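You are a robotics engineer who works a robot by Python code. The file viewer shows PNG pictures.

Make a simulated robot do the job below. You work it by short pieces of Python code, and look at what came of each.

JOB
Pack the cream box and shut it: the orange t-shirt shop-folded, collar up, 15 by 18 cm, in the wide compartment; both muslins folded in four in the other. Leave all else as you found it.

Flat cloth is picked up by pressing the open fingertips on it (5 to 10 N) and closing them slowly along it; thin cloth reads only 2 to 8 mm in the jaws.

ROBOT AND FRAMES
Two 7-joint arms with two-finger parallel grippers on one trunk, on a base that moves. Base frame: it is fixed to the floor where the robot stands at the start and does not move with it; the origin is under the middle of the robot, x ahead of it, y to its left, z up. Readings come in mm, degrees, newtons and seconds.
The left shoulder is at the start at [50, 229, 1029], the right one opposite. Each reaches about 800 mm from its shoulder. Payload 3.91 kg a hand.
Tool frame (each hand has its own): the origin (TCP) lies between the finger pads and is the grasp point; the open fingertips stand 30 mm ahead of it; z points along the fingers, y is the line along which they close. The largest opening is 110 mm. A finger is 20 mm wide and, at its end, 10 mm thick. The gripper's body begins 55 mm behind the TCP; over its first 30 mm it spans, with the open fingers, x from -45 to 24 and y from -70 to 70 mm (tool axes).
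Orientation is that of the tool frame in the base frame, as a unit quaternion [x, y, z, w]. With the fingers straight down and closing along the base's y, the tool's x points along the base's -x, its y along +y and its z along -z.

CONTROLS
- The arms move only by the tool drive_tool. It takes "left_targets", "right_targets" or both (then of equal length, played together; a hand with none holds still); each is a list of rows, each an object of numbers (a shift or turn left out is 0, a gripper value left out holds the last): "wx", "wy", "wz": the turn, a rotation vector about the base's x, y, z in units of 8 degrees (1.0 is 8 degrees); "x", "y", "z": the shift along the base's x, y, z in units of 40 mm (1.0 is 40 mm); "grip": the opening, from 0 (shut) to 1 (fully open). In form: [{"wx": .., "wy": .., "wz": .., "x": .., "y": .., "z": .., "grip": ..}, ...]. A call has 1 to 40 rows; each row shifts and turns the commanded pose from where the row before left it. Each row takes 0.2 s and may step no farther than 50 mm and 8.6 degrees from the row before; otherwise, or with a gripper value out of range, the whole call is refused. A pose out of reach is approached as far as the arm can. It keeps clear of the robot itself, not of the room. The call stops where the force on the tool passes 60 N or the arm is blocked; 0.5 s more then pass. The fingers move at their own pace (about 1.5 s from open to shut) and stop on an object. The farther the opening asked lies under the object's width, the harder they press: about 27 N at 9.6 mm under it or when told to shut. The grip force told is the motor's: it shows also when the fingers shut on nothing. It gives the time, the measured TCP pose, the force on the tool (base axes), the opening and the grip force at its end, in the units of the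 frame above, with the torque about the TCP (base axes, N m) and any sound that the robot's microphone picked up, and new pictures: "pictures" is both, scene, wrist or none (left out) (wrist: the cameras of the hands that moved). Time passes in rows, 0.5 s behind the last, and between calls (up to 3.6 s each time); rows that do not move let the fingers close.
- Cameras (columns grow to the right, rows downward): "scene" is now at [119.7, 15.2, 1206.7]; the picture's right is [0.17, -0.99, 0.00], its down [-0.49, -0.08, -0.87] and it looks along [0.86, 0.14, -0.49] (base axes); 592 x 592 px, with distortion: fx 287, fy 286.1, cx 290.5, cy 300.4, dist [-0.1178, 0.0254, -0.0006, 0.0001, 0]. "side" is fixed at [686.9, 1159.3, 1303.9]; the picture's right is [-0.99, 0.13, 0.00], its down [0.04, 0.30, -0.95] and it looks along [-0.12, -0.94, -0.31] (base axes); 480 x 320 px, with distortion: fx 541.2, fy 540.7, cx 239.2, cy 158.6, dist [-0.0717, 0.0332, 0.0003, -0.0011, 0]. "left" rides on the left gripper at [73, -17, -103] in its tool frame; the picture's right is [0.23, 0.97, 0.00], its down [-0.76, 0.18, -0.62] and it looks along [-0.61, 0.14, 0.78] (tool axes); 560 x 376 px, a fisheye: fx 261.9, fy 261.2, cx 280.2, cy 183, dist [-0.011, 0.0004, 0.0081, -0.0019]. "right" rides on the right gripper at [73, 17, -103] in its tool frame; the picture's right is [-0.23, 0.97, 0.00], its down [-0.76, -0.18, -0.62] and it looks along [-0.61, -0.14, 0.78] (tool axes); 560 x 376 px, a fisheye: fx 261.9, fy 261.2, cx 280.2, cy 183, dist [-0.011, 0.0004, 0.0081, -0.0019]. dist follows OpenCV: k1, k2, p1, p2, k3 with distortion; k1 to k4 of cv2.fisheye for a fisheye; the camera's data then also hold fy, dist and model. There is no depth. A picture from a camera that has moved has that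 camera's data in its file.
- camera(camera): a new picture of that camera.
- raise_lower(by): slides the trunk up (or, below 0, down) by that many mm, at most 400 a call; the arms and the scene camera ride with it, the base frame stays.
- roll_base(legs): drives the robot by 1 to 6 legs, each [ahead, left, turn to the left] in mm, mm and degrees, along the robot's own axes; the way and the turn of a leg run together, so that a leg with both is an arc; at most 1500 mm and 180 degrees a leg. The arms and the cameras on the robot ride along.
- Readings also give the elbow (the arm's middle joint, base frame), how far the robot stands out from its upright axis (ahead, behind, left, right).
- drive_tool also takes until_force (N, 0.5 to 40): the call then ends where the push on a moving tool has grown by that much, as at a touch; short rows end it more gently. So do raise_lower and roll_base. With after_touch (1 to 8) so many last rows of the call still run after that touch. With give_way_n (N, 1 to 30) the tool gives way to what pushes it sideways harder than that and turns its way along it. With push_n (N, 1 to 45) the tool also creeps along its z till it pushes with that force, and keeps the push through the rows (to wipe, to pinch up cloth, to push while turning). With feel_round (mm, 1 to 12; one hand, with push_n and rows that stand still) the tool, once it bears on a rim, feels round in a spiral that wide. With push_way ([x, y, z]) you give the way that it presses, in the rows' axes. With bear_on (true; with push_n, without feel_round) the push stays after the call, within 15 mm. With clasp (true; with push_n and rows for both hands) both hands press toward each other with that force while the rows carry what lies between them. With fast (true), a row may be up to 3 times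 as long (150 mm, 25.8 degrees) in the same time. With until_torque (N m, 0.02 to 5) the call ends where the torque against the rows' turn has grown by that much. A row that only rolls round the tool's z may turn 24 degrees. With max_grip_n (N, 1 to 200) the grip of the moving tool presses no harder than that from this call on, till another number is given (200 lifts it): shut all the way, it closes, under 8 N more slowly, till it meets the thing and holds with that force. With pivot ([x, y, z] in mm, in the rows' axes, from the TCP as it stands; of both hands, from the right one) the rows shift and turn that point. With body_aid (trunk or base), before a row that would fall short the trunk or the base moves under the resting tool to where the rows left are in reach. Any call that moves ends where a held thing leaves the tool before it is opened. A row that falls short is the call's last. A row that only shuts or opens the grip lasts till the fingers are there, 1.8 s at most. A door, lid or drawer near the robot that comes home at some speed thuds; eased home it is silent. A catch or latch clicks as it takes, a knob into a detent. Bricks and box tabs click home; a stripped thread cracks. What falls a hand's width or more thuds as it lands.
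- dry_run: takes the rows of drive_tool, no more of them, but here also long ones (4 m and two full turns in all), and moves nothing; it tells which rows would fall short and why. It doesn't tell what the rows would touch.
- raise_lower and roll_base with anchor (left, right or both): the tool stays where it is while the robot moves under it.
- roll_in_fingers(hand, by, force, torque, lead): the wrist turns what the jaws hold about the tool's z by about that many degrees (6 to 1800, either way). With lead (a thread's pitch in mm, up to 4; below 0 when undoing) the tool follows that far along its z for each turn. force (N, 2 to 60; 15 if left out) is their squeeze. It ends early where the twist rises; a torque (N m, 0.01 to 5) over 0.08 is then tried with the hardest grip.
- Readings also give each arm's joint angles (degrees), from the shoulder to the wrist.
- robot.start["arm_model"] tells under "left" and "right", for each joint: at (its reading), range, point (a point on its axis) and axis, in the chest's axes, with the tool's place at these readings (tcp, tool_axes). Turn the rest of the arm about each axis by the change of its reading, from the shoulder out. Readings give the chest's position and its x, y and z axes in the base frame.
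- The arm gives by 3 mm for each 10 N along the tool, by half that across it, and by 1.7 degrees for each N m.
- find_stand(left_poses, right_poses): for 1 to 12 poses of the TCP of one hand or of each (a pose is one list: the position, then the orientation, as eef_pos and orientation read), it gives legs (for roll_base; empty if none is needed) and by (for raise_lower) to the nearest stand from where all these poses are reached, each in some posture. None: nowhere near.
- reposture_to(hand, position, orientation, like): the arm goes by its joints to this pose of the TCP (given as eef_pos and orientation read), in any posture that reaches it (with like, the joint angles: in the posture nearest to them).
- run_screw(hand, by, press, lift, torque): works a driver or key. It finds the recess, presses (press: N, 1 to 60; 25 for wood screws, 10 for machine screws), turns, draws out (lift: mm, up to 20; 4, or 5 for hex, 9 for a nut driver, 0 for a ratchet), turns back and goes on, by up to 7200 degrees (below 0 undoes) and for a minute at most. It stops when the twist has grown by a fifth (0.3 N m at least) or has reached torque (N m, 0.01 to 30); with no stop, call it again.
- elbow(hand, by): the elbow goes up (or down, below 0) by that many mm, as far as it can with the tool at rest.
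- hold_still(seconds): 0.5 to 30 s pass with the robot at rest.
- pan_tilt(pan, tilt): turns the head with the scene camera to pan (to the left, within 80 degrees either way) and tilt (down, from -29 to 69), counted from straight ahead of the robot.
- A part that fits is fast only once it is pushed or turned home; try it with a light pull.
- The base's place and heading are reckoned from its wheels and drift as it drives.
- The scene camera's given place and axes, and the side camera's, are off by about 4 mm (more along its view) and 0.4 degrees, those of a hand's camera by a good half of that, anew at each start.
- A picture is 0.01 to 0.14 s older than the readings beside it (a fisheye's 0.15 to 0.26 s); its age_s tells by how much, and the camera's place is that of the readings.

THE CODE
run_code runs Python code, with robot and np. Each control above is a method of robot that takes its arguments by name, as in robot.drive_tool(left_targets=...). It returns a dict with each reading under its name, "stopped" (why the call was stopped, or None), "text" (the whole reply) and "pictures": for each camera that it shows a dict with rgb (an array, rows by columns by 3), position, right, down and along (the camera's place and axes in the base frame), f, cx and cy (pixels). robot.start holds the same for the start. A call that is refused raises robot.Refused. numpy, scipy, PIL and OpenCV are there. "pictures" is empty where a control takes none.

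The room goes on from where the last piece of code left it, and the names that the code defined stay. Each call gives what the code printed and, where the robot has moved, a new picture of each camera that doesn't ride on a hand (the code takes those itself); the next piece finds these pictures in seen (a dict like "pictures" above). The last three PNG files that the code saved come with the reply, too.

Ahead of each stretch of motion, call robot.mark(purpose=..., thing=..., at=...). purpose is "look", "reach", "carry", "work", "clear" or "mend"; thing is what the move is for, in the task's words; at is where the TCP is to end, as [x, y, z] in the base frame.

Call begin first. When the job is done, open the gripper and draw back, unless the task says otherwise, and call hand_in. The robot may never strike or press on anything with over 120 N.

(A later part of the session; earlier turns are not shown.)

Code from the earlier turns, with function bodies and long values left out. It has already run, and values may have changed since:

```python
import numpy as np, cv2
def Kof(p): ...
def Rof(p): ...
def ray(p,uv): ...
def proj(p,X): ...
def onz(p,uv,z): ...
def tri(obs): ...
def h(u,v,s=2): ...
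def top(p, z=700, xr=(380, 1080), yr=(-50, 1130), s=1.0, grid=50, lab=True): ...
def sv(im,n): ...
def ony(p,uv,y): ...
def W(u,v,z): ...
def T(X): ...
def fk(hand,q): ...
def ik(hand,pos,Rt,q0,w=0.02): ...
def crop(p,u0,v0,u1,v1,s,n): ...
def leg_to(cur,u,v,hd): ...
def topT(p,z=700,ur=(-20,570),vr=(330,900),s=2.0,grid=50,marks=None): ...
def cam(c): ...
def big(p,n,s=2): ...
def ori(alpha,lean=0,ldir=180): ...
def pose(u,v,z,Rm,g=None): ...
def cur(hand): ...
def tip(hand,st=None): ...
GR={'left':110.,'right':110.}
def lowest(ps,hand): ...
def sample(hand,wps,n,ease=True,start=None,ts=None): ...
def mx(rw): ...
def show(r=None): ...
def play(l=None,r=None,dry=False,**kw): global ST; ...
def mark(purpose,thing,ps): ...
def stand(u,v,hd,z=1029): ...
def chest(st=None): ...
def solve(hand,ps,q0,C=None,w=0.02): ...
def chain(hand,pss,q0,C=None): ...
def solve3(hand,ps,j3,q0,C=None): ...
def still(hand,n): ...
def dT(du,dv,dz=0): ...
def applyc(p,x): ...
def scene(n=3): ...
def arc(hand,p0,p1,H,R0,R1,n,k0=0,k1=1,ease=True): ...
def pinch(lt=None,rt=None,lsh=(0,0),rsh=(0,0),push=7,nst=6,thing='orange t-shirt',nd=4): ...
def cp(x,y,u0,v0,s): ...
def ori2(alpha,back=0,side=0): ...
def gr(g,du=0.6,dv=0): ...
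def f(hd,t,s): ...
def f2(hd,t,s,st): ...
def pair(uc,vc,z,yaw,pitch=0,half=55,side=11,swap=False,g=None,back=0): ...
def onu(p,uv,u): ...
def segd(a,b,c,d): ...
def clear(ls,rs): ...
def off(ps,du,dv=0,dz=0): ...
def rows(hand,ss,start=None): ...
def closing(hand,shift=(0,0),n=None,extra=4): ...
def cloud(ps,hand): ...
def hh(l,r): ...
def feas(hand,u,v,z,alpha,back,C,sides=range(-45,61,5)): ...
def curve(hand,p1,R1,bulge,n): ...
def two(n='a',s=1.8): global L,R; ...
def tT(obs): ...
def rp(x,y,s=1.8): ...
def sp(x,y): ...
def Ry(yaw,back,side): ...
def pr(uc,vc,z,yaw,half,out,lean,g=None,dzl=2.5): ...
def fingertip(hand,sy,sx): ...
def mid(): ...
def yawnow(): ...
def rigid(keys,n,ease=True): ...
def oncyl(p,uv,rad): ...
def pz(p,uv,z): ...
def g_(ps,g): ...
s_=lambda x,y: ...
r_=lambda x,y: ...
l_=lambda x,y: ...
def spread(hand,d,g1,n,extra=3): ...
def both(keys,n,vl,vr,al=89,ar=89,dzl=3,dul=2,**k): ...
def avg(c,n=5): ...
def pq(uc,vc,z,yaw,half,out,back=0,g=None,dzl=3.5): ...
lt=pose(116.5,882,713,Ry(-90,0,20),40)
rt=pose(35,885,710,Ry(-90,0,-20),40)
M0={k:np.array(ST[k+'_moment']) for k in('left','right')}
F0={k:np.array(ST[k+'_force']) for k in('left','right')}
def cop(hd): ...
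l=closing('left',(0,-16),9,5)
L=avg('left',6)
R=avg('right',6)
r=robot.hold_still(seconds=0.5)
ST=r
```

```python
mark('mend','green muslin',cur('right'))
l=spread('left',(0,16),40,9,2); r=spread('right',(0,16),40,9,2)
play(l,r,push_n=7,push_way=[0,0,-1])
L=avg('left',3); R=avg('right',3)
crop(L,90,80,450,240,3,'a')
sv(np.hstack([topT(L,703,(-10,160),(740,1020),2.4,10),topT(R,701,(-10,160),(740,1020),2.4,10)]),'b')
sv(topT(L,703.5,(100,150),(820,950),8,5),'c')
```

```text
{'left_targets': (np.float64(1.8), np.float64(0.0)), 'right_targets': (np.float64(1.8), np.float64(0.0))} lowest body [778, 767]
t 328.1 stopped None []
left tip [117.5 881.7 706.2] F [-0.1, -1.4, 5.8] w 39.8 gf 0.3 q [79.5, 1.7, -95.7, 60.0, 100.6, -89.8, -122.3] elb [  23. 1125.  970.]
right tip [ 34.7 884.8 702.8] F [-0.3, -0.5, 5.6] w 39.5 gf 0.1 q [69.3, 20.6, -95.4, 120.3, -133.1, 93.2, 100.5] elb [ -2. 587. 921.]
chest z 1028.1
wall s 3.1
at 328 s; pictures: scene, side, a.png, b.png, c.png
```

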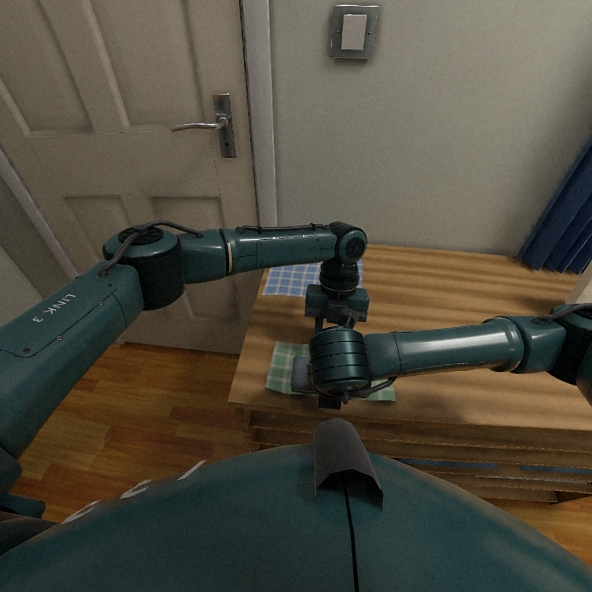

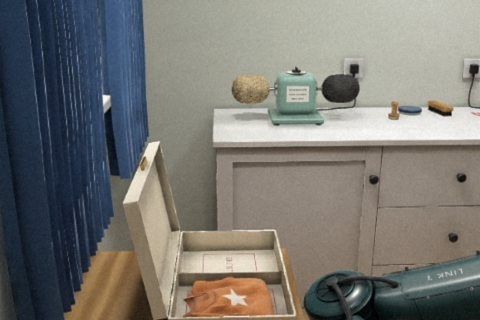

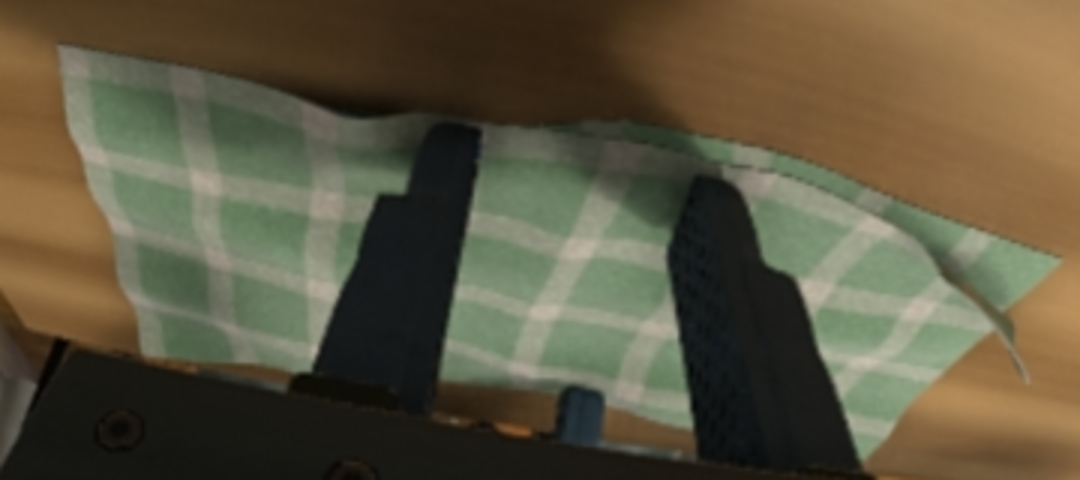

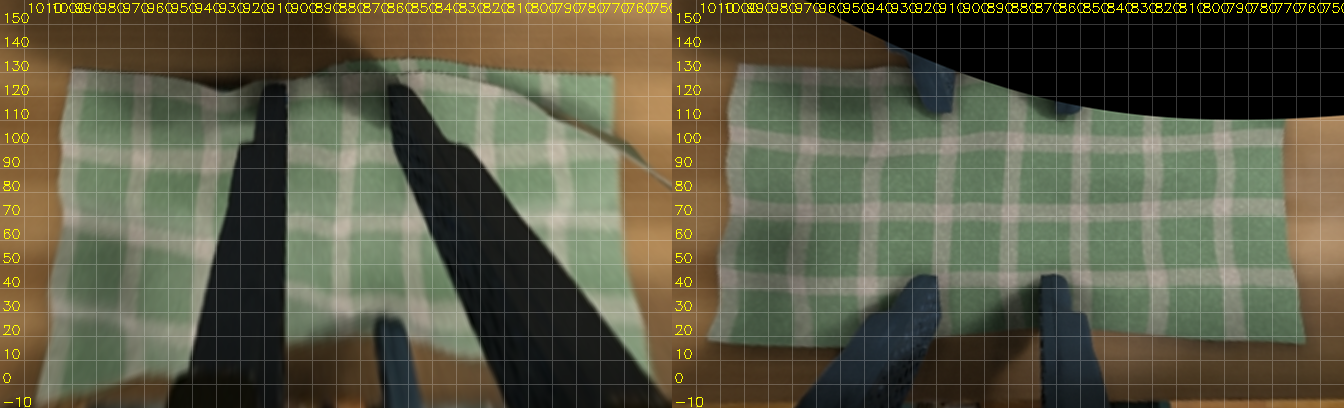

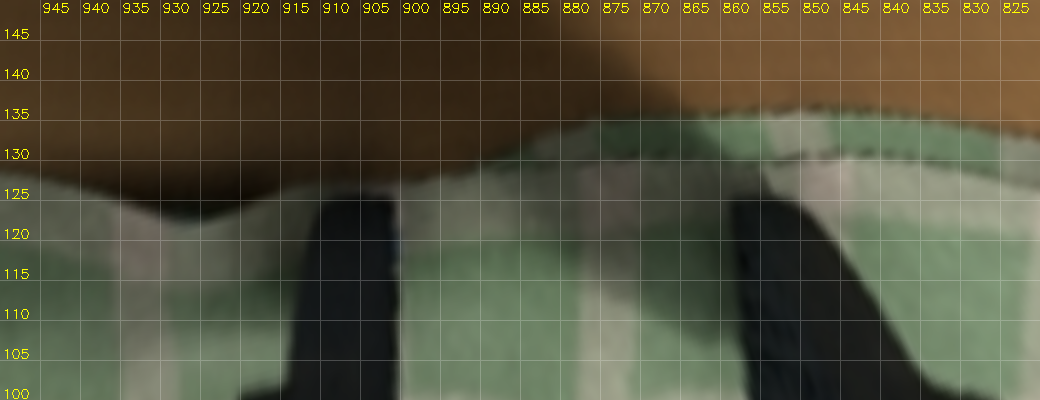

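```python
cl,cr=cur('left'),cur('right')
ls=[off(cl,0,0,0),off(cl,0,0,0)]+[off(cl,-13*k/6,0,-0.5) for k in range(1,7)]+[off(cl,-13,0,-0.5),off(cl,-12,0,6),off(cl,-4,0,16),off(cl,4,0,22)]
rs=[off(cr,-2,0,8),off(cr,-6,0,16)]+[off(cr,-6-13*k/6,0,18) for k in range(1,7)]+[off(cr,-19,0,18),off(cr,-18,0,18),off(cr,-10,0,20),off(cr,-4,0,22)]
print([round(hh(a,b)) for a,b in zip(ls,rs)])
mark('mend','green muslin',ls[-1])
play(ls,rs)
L=avg('left',3); R=avg('right',3)
crop(L,90,60,450,240,3,'a')
sv(np.hstack([topT(L,703,(-10,160),(740,1020),2.4,10),topT(R,701,(-10,160),(740,1020),2.4,10)]),'b')
sv(topT(L,703.5,(90,150),(820,950),8,5),'c')
```

```text
[18, 23, 23, 23, 23, 23, 23, 23, 23, 23, 19, 19]
{'left_targets': (np.float64(12.8), np.float64(0.0)), 'right_targets': (np.float64(8.9), np.float64(0.0))} lowest body [778, 775]
t 330.9 stopped None []
left tip [121.  882.7 725.3] F [0.0, 0.0, 0.0] w 39.7 gf 0.1 q [80.9, 1.8, -94.1, 60.1, 101.0, -92.2, -121.8] elb [  25. 1126.  978.]
right tip [ 30.5 885.  722.4] F [-0.7, 0.6, 0.3] w 39.8 gf 0.1 q [70.6, 20.4, -93.2, 122.4, -130.4, 95.8, 101.0] elb [  1. 589. 928.]
chest z 1028.1
wall s 2.7
at 331 s; pictures: scene, side, a.png, b.png, c.png
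```

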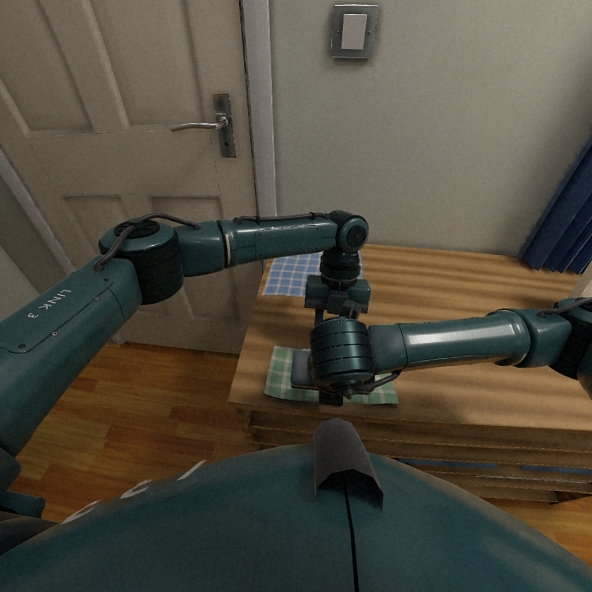

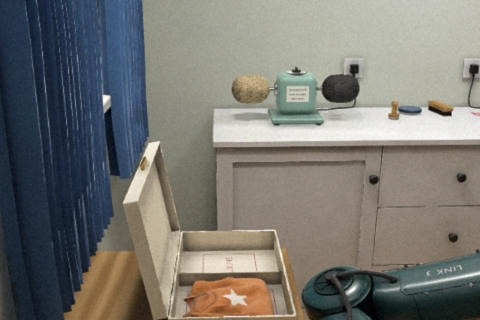

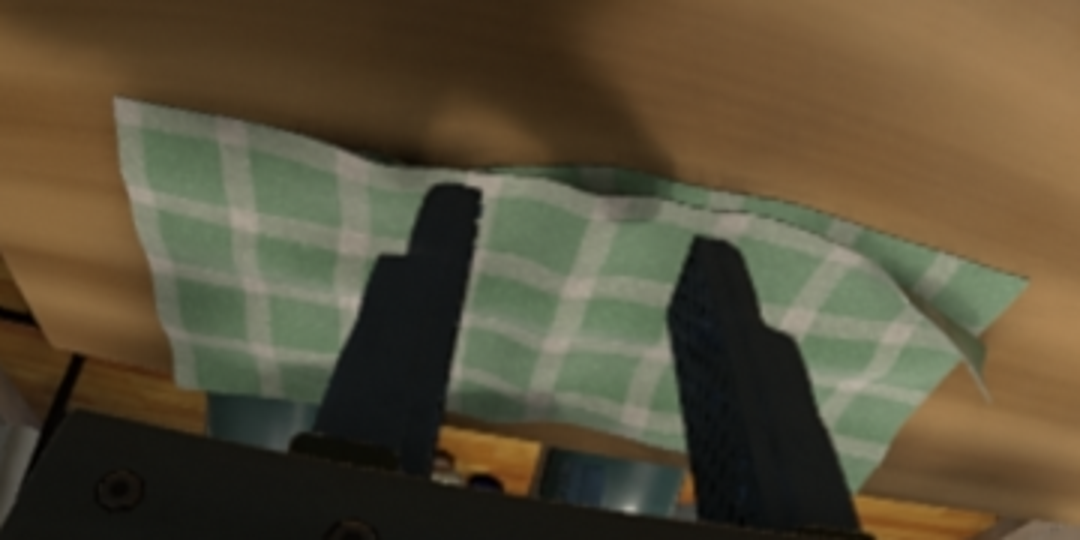

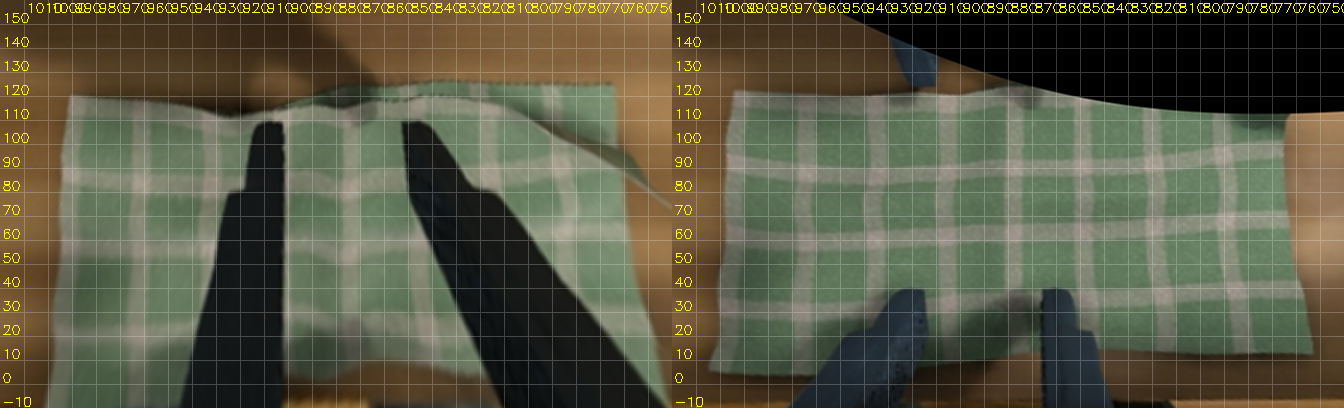

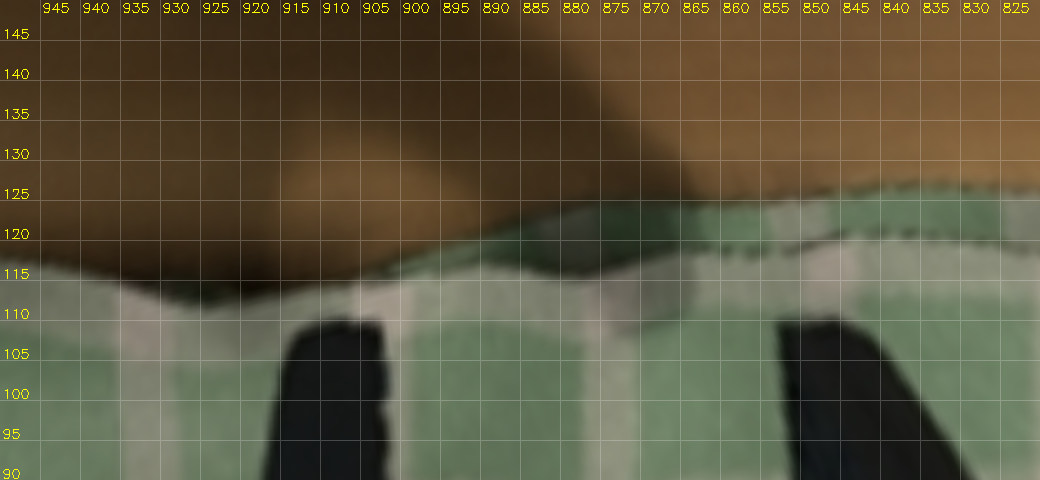

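```python
lt=pose(14,984,732,ori2(90,0,0),28); rt=pose(20,772,729,ori2(89,0,0),28)
ls=sample('left',[pose(95,950,758,ori2(35,-4,6),34),lt],19); rs=sample('right',[pose(20,822,752,ori2(40,10,-4),34),rt],19)
print([round(hh(a,b)) for a,b in zip(ls,rs)])
clear(ls[3::5],rs[3::5])
res=play(ls,rs,dry=True)
if 'every row' in res['text']:
    mark('mend','green muslin',rs[-1])
    play(ls,rs)
    two()
    sv(np.hstack([topT(L,704,(-30,140),(920,1020),5,10),topT(R,701.5,(-30,140),(740,840),5,10)]),'c')
```

```text
[15, 11, 9, 12, 4, 8, 16, 23, 25, 27, 29, 33, 37, 41, 44, 47, 47, 47, 47]
[  83.   11.  -93.   74.  100.  -88. -107.] 0 [  73.   26.  -92.  126. -126.   93.   89.] 0 fore-L/hand-R 209.0 hand-L/fore-R 211.0 fore/fore 214.0 up 309.0 391.0
[ 85.  27. -93. 101.  89. -81. -66.] 0 [  78.   37.  -91.  129. -113.   86.   51.] 0 fore-L/hand-R 208.0 hand-L/fore-R 207.0 fore/fore 209.0 up 410.0 458.0
[ 83.  32. -95. 115.  82. -83. -22.] 0 [  80.   43.  -93.  126. -104.   84.   10.] 0 fore-L/hand-R 215.0 hand-L/fore-R 215.0 fore/fore 216.0 up 458.0 450.0
[ 81.  32. -96. 120.  78. -85.  -1.] 0 [  80.   43.  -95.  123. -103.   84.   -8.] 0 fore-L/hand-R 212.0 hand-L/fore-R 212.0 fore/fore 212.0 up 458.0 430.0
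{'left_targets': (np.float64(13.7), np.float64(7.8)), 'right_targets': (np.float64(10.9), np.float64(7.6))} lowest body [800, 789]
every row is in reach
{'left_targets': (np.float64(13.7), np.float64(7.8)), 'right_targets': (np.float64(10.9), np.float64(7.6))} lowest body [800, 789]
t 335.3 stopped None []
left tip [ 13.7 983.7 731.6] F [0.1, 0.2, 0.3] w 27.5 gf 0.0 q [86.0, 30.9, -101.0, 119.9, 80.3, -80.7, -0.1] elb [  -7. 1278. 1005.]
right tip [ 20.5 771.6 729.2] F [-0.2, -0.1, 0.1] w 27.8 gf 0.1 q [81.8, 42.7, -97.1, 123.1, -101.8, 83.2, -7.3] elb [-41. 482. 991.]
chest z 1027.8
wall s 1.4
at 335 s; pictures: scene, side, a.png, c.png
```

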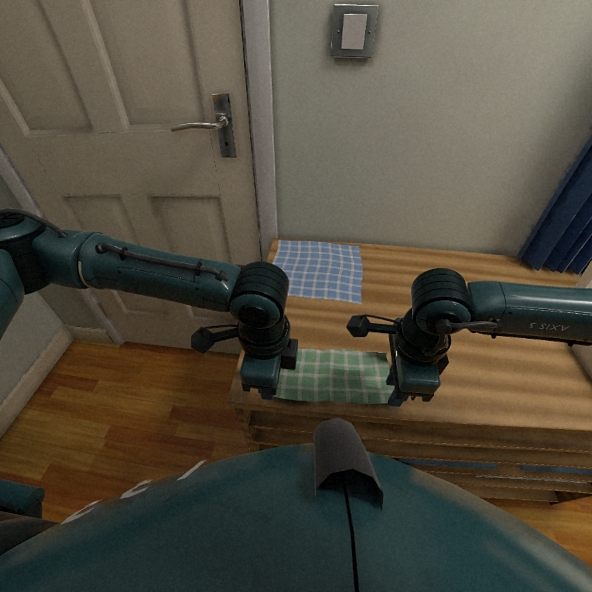

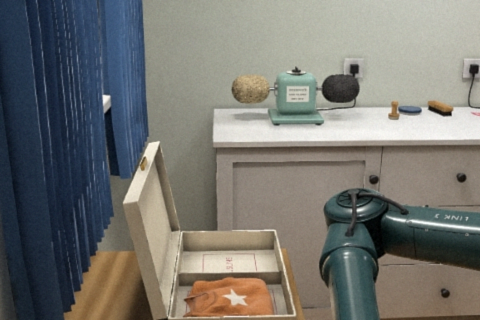

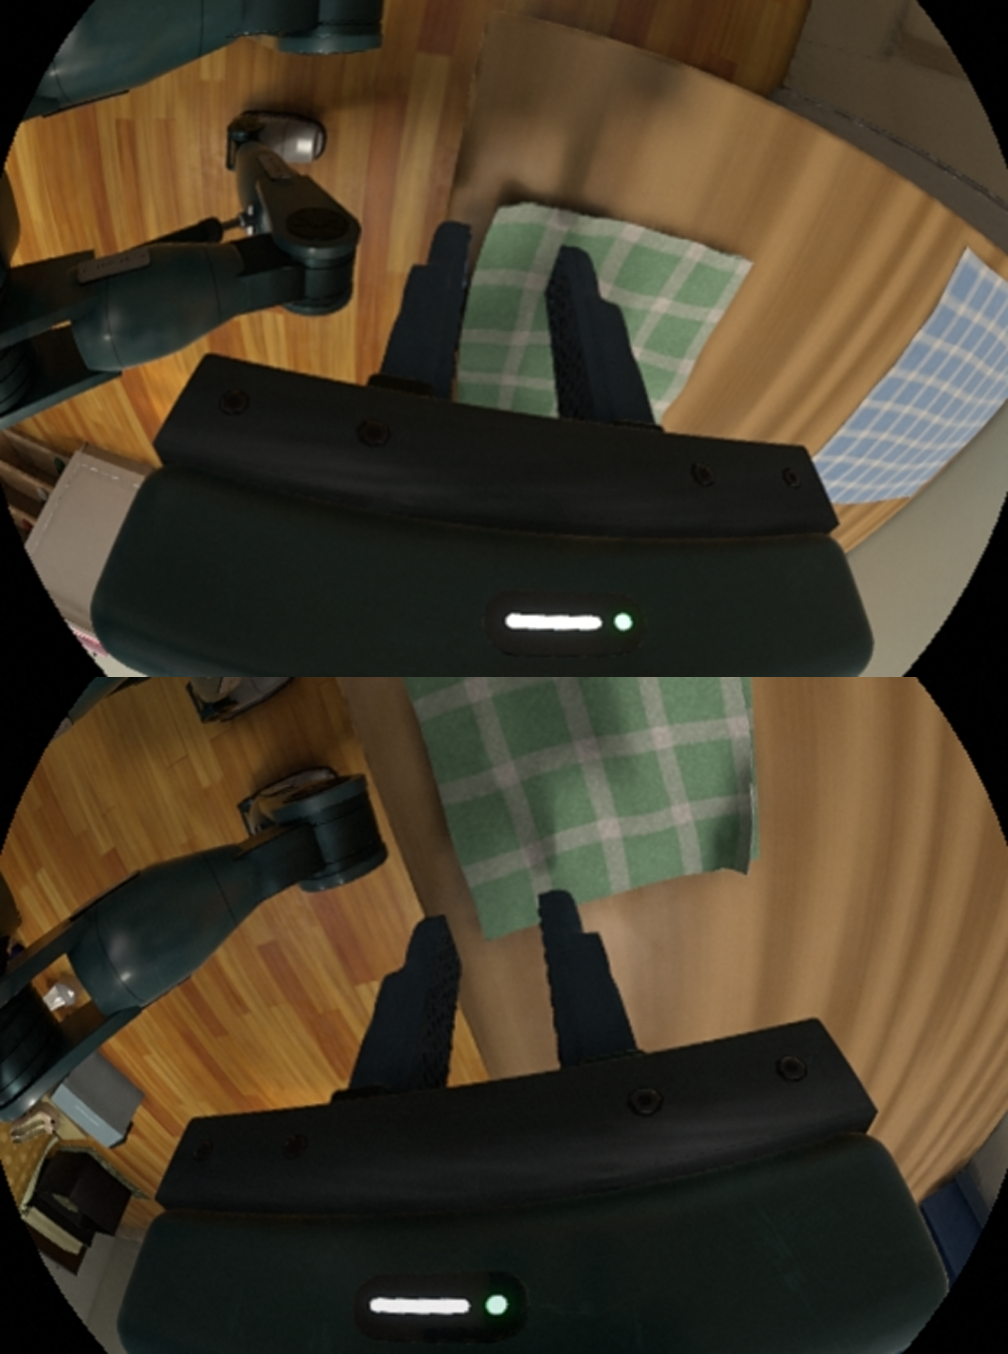

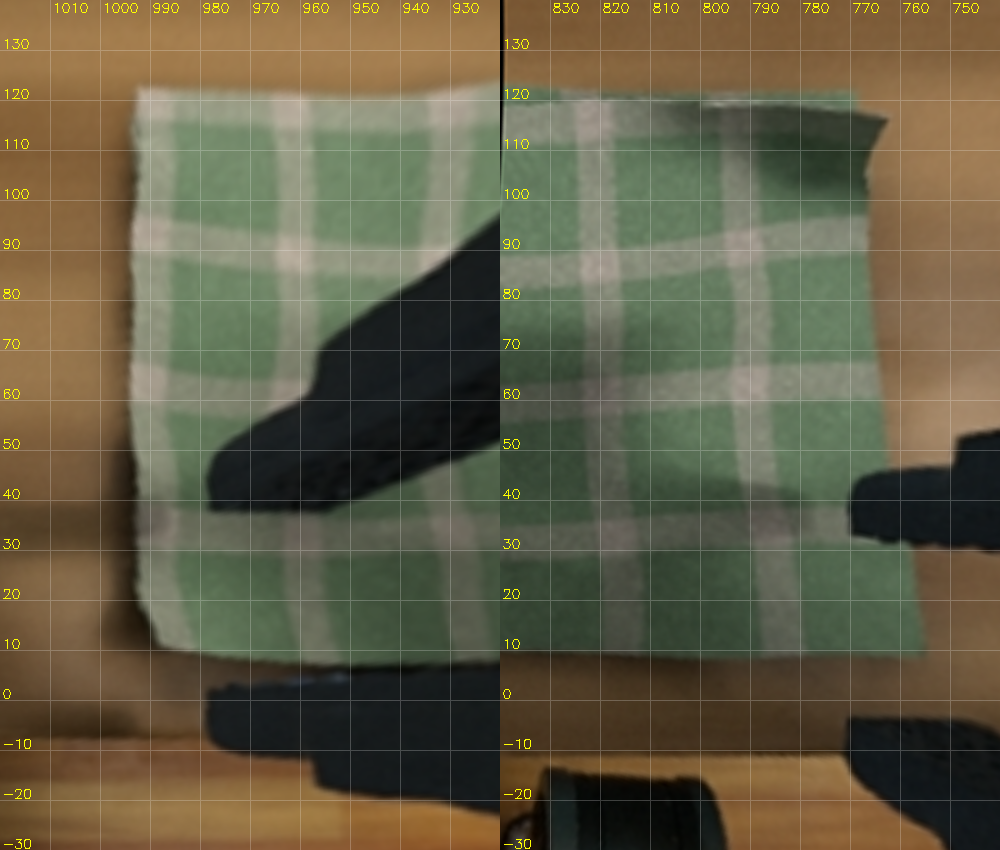

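```python
GR['left']=27.5; GR['right']=27.8
lt=pose(16.5,982,709,ori2(90,0.6,0),27.5); rt=pose(17,771,706,ori2(90,0.6,0),27.8)
pinch(lt,rt,(11.5,0),(11.5,0),push=7,nst=5,thing='green muslin',nd=3)
two('b')
if min(ST['left_grip_width'],ST['right_grip_width'])>1.2:
    ls,rs=both([(45,755,0),(120,832,0),(205,845,0)],15,983,771,al=90,ar=90,dul=0)
    mark('mend','green muslin',rs[-1])
    lr=rows('left',ls); rr=rows('right',rs); lr[0]['grip']=0; rr[0]['grip']=0
    ST=robot.drive_tool(left_targets=lr,right_targets=rr); show()
    two()
    S=scene(4); crop(S,256,255,406,345,8,'c')
```

```text
{'left_targets': (np.float64(11.4), np.float64(0.3)), 'right_targets': (np.float64(11.7), np.float64(0.7))} lowest body [793, 790]
t 336.4 stopped None []
left tip [ 17.  982.7 708.7] F [0.1, -0.1, 0.3] w 27.5 gf 0.1 q [83.4, 30.5, -102.7, 118.4, 76.4, -78.5, -0.3] elb [  -8. 1277.  992.]
right tip [ 16.7 771.1 706. ] F [0.1, 0.2, 0.4] w 27.8 gf 0.0 q [79.1, 43.2, -99.0, 123.4, -106.6, 80.5, -7.6] elb [-45. 480. 979.]
chest z 1027.8
wall s 0.5
{'left_targets': (np.float64(1.9), np.float64(0.0)), 'right_targets': (np.float64(1.9), np.float64(0.0))} lowest body [793, 790]
t 339.5 stopped None []
left tip [ 28.3 981.9 703.9] F [-1.4, 0.8, 7.0] w 7.5 gf 5.8 q [82.8, 30.1, -102.6, 115.9, 76.3, -78.0, -2.2] elb [  -7. 1275.  989.]
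right tip [ 27.3 771.6 699.9] F [-2.0, 1.0, 7.1] w 6.9 gf 3.6 q [78.5, 42.4, -99.0, 120.6, -106.7, 79.8, -9.6] elb [-43. 483. 976.]
chest z 1027.7
wall s 3.5
t 343.0 stopped None []
left tip [204.3 983.5 845. ] F [-0.1, 0.2, 0.3] w 2.1 gf 27.1 q [95.0, 18.8, -91.1, 73.9, 94.6, -92.0, -35.4] elb [  17. 1217. 1054.]
right tip [205.5 770.4 842.5] F [-0.8, 0.3, 0.1] w 1.9 gf 27.2 q [93.0, 28.2, -88.3, 79.3, -88.2, 93.5, -38.6] elb [   3.  550. 1043.]
chest z 1028.2
at 344 s; pictures: scene, side, b.png, a.png, c.png
```

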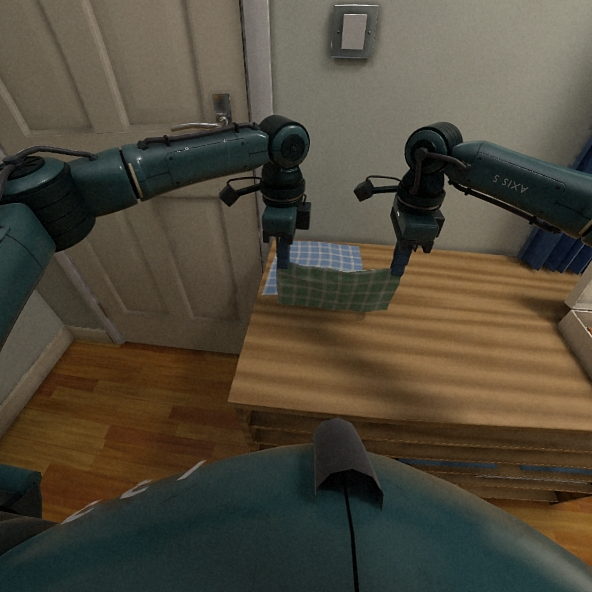

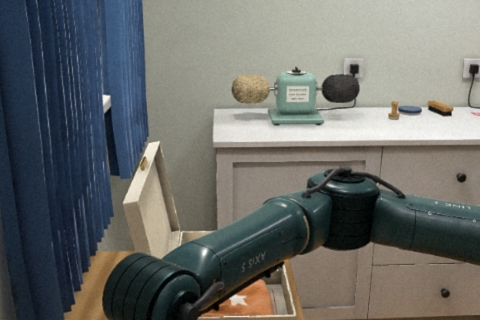

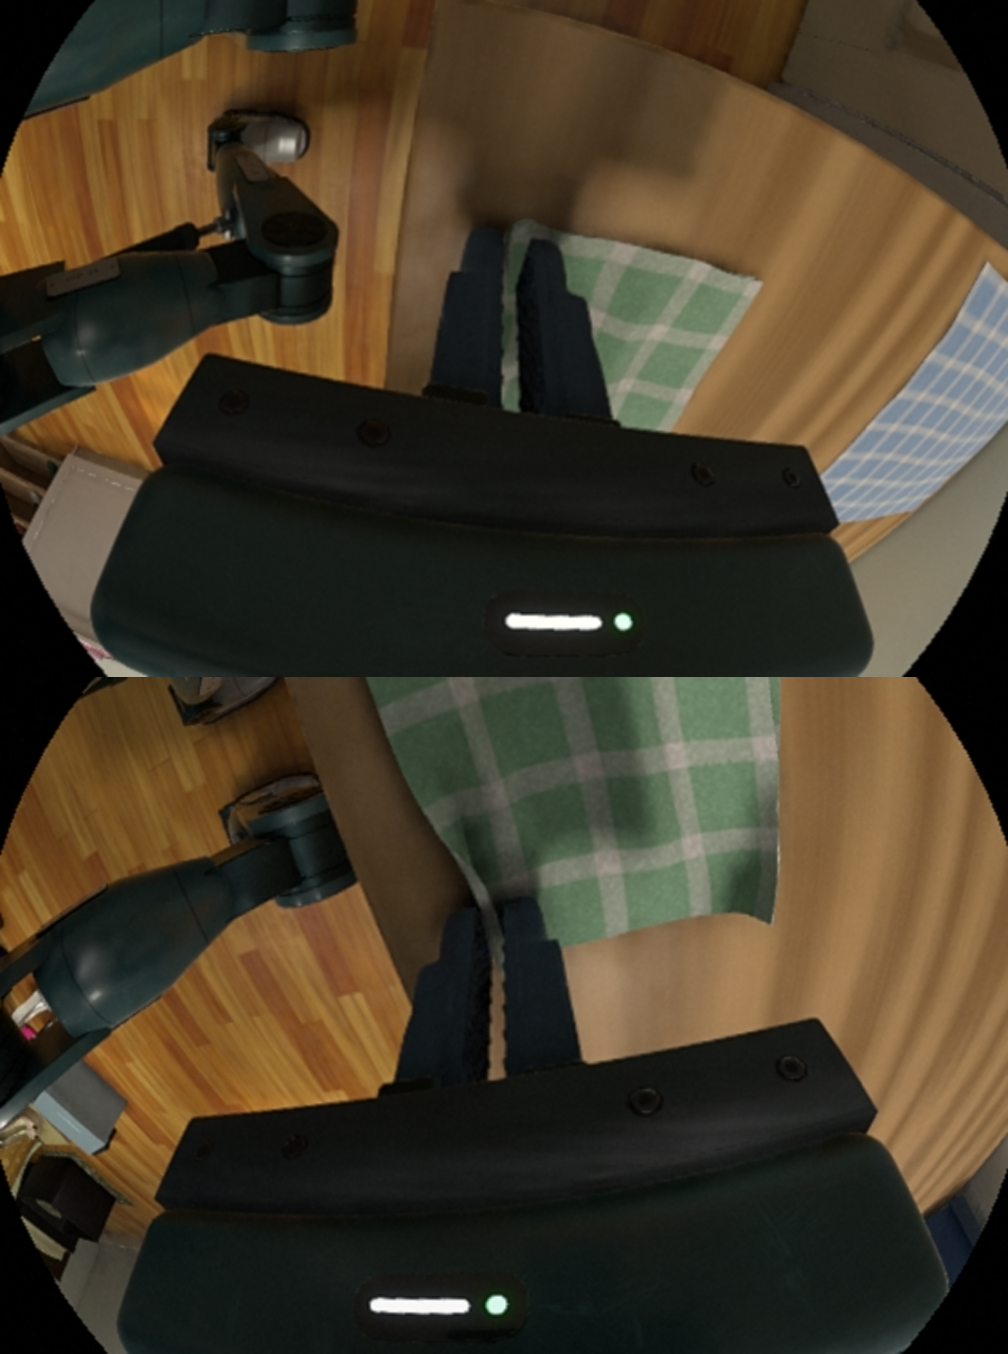

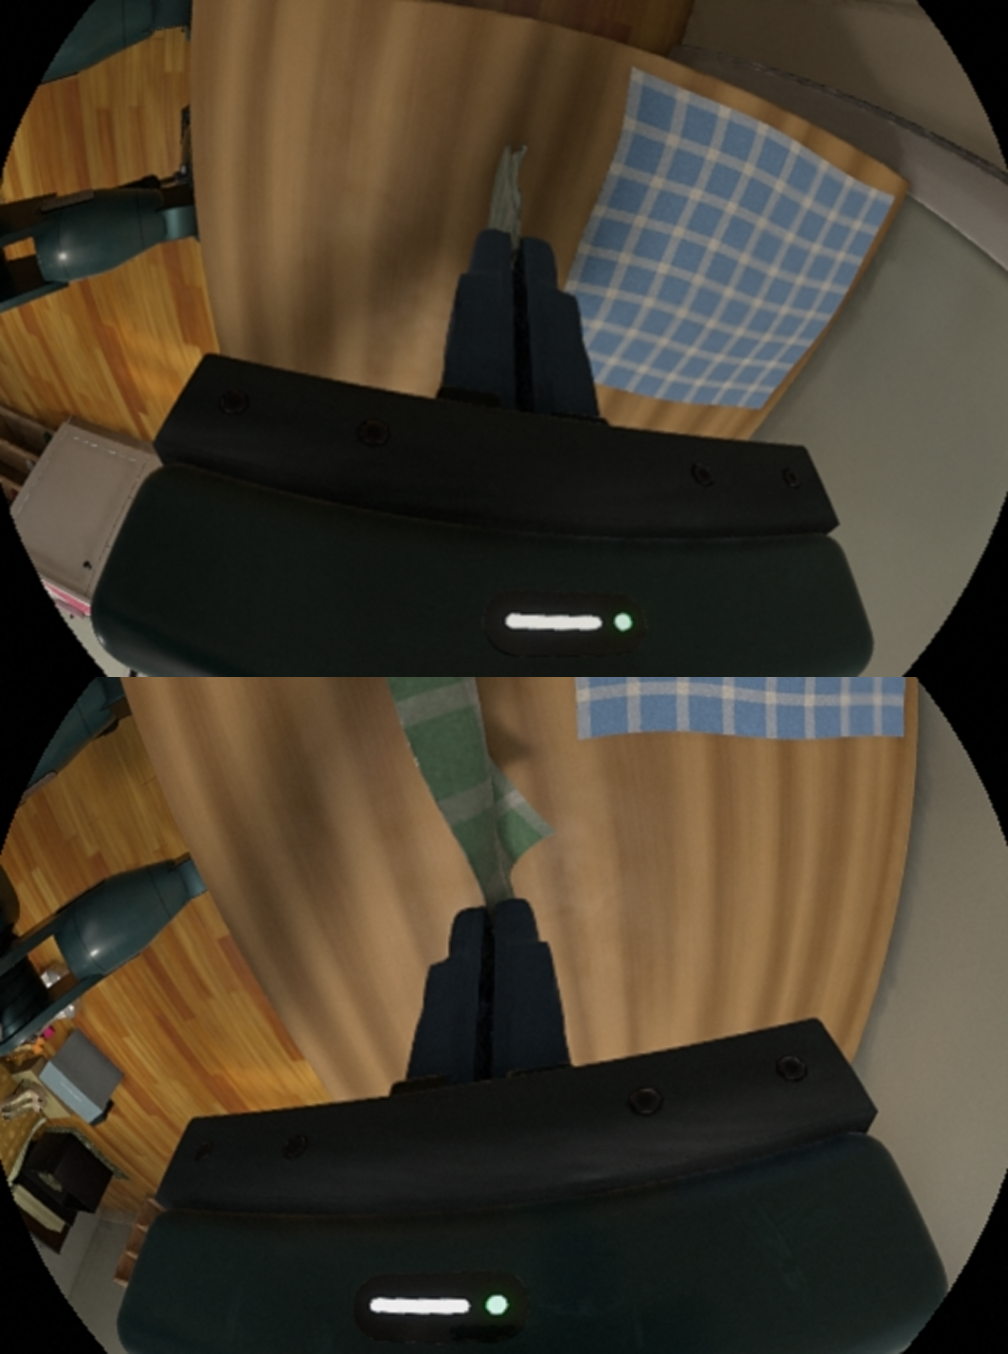

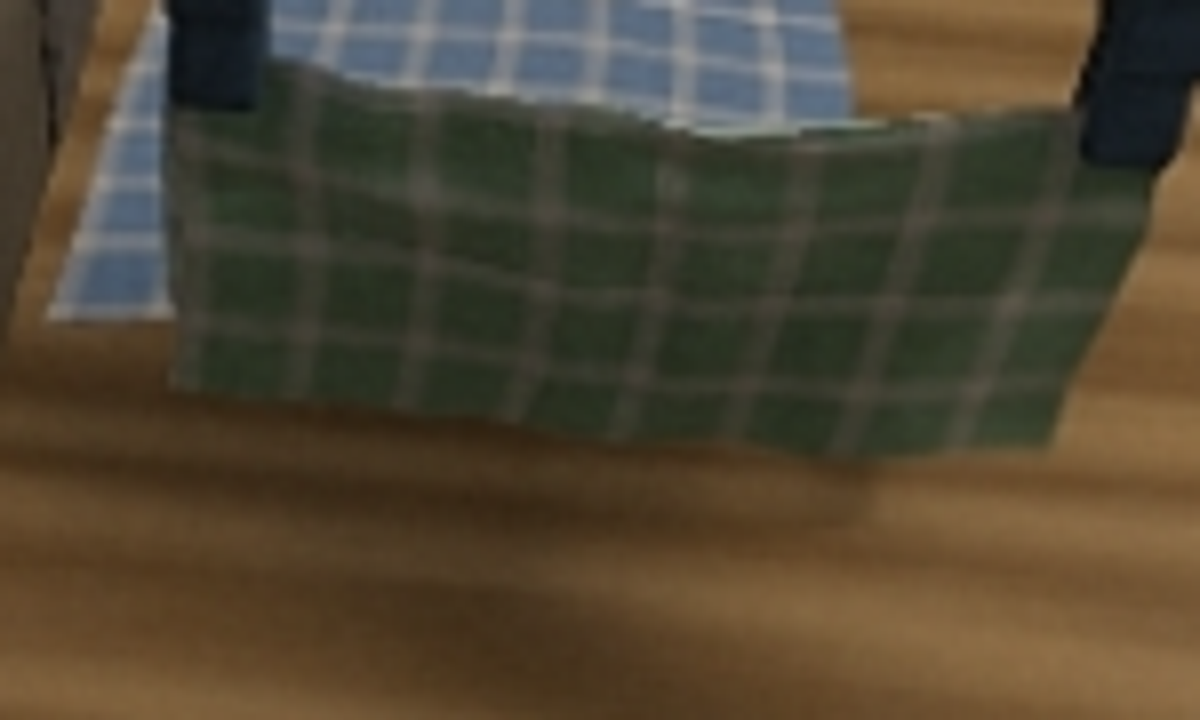

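```python
ls,rs=both([(204,826,0),(180,810,4),(135,780,12),(98,745,20),(70,714,26)],16,986,770.5,al=90,ar=90,dul=-1)
res=play(ls,rs,dry=True)
if 'every row' in res['text']:
    mark('mend','green muslin',rs[-1])
    play(ls,rs)
    two()
    S=scene(6); sv(topT(S,700,(0,240),(740,1020),4,10),'b')
```

```text
{'left_targets': (np.float64(20.1), np.float64(2.9)), 'right_targets': (np.float64(20.2), np.float64(2.9))} lowest body [763, 760]
every row is in reach
{'left_targets': (np.float64(20.1), np.float64(2.9)), 'right_targets': (np.float64(20.2), np.float64(2.9))} lowest body [763, 760]
t 347.7 stopped None []
left tip [ 69.5 985.1 717.2] F [0.2, 0.4, 0.8] w 2.1 gf 26.8 q [83.7, 30.2, -107.6, 125.2, 47.2, -81.1, 13.0] elb [  -7. 1276.  991.]
right tip [ 70.2 770.6 714.1] F [-0.3, 1.2, 0.6] w 1.9 gf 26.9 q [78.1, 43.8, -103.4, 130.0, -137.1, 80.2, 4.3] elb [-48. 477. 974.]
chest z 1027.4
wall s 5.8
at 348 s; pictures: scene, side, a.png, b.png
```

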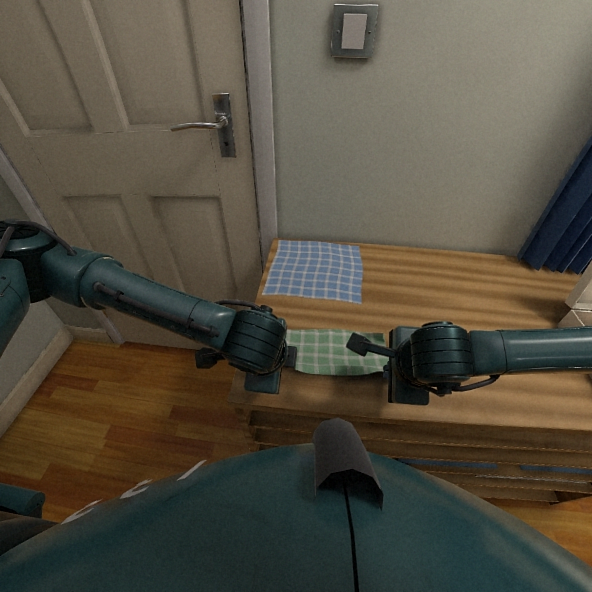

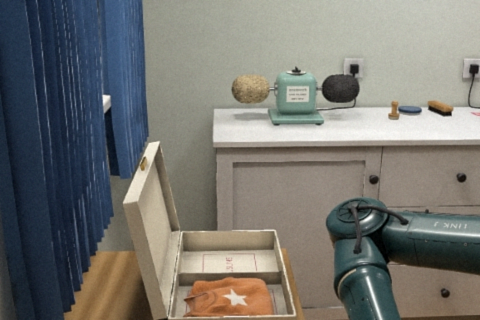

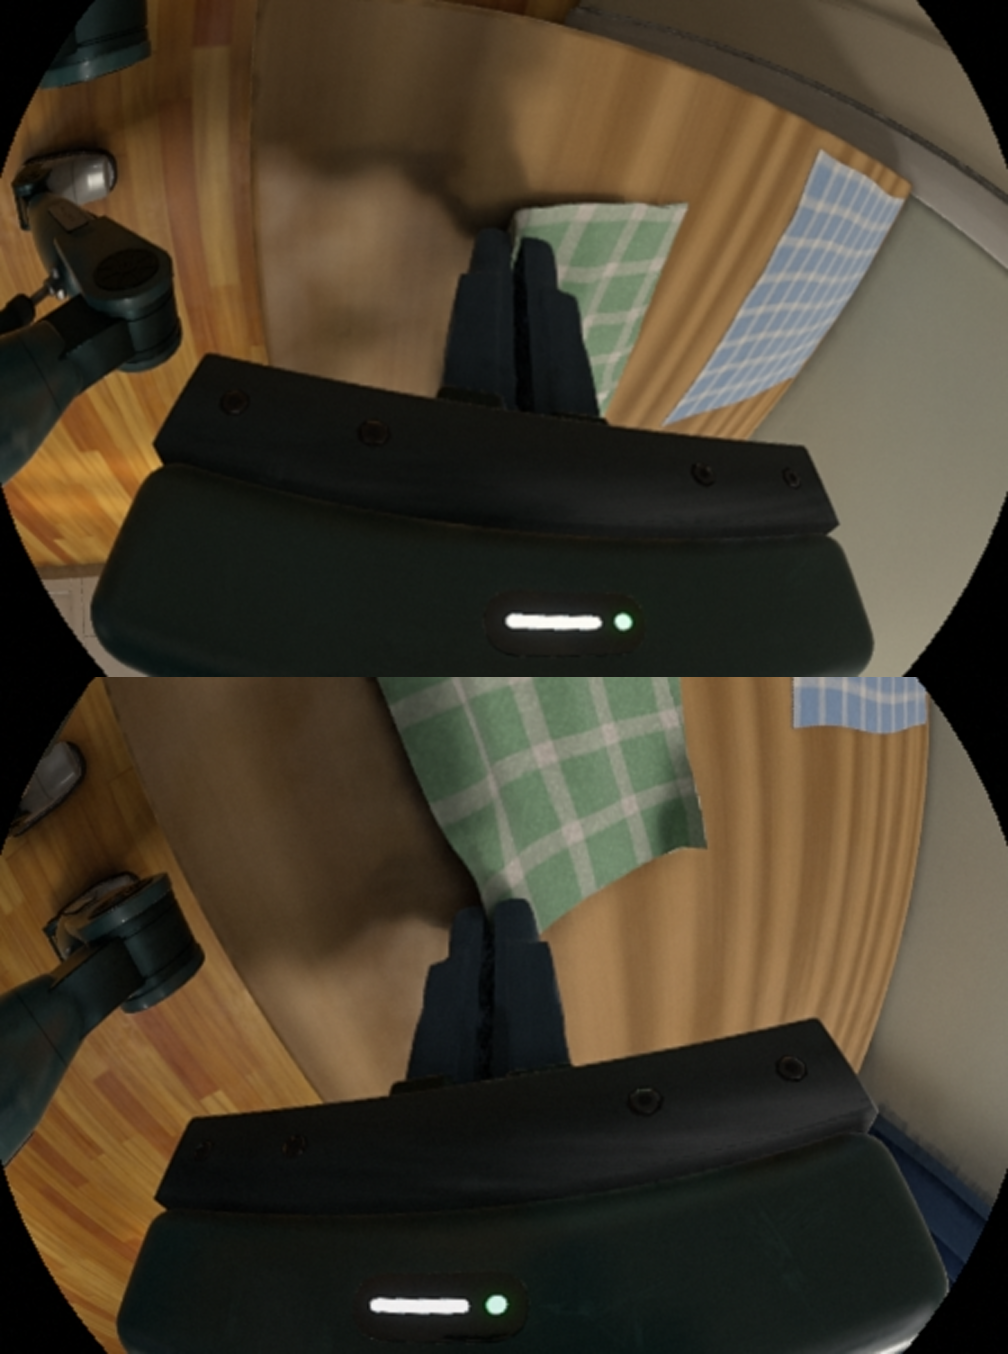

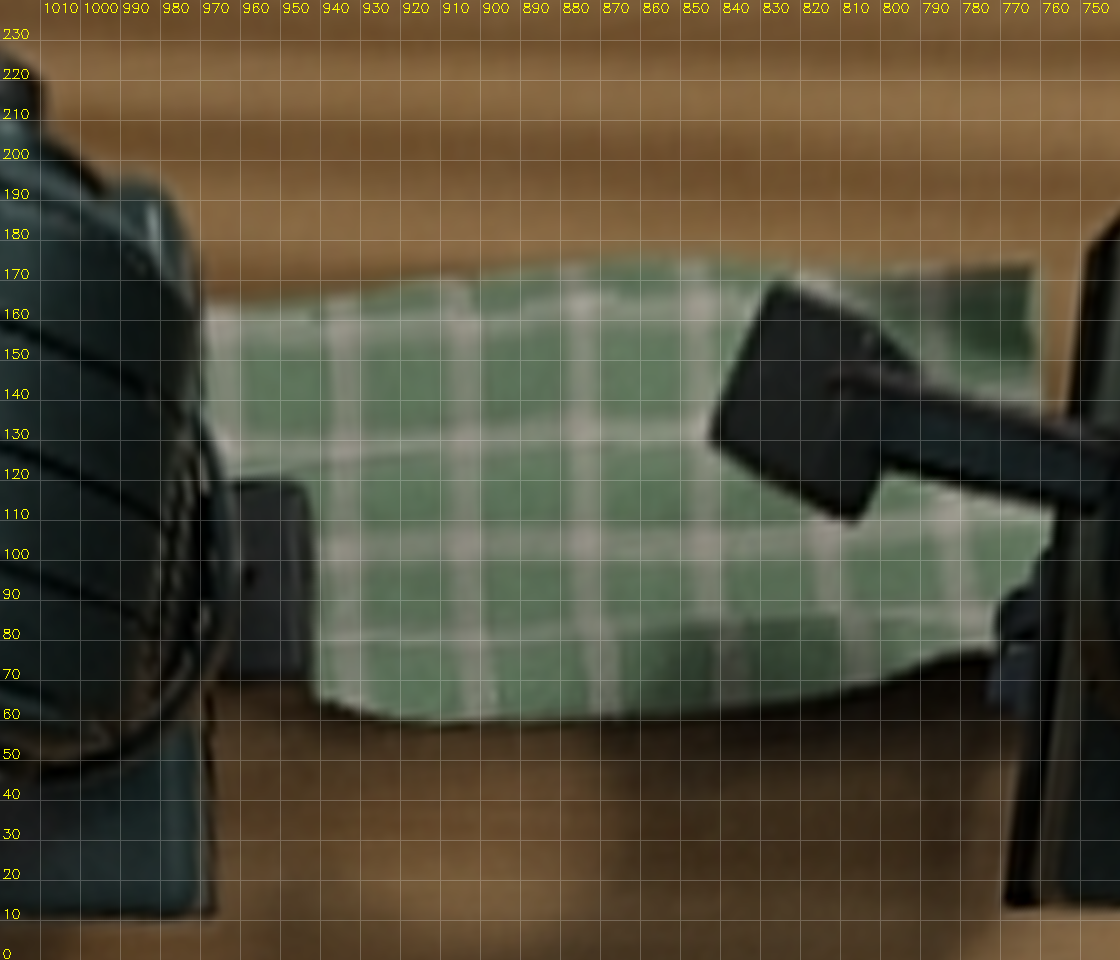

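```python
l,r=pq(113,880,742,-90,47,20,0,40)
cl,cr=cur('left'),cur('right')
lw=[g_(off(cl,-3,0,1),10),g_(off(cl,-14,0,6),24),g_(off(cl,-16,0,34),28),pose(125,963,772,ori2(50,0,2),36),l]
rw=[g_(off(cr,-3,0,1),10),g_(off(cr,-14,0,6),24),g_(off(cr,-16,0,34),28),pose(52,800,770,ori2(50,21,0),36),r]
ts=[.07,.16,.28,.62,1]
ls=sample('left',lw,24,ts=ts,ease=False); rs=sample('right',rw,24,ts=ts,ease=False)
print([round(hh(a,b)) for a,b in zip(ls,rs)])
res=play(ls,rs,dry=True)
if 'every row' in res['text']:
    mark('reach','green muslin',rs[-1]); play(ls,rs)
    L=avg('left',3); R=avg('right',3)
    crop(L,90,60,450,240,3,'a')
    sv(np.hstack([topT(L,703,(30,200),(740,1020),2.4,10),topT(R,701,(30,200),(740,1020),2.4,10)]),'b')
    sv(topT(L,703.5,(140,200),(820,950),8,5),'c')
```

```text
[50, 50, 50, 50, 50, 50, 50, 50, 49, 46, 45, 44, 44, 43, 42, 38, 34, 30, 27, 23, 22, 21, 19, 21]
{'left_targets': (np.float64(14.7), np.float64(5.8)), 'right_targets': (np.float64(12.9), np.float64(5.5))} lowest body [763, 760]
every row is in reach
{'left_targets': (np.float64(14.7), np.float64(5.8)), 'right_targets': (np.float64(12.9), np.float64(5.5))} lowest body [763, 760]
t 353.1 stopped None []
left tip [160.  880.6 744.9] F [0.0, 0.0, -0.1] w 40.5 gf 0.1 q [83.5, -4.4, -94.0, 44.2, 103.1, -96.0, -131.4] elb [  24. 1092.  989.]
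right tip [ 67.  880.2 741. ] F [-0.2, 0.3, 0.1] w 40.2 gf 0.0 q [67.5, 21.8, -83.7, 118.2, -129.9, 98.6, 91.4] elb [ -6. 581. 915.]
chest z 1025.5
wall s 2.4
at 353 s; pictures: scene, side, a.png, b.png, c.png
```

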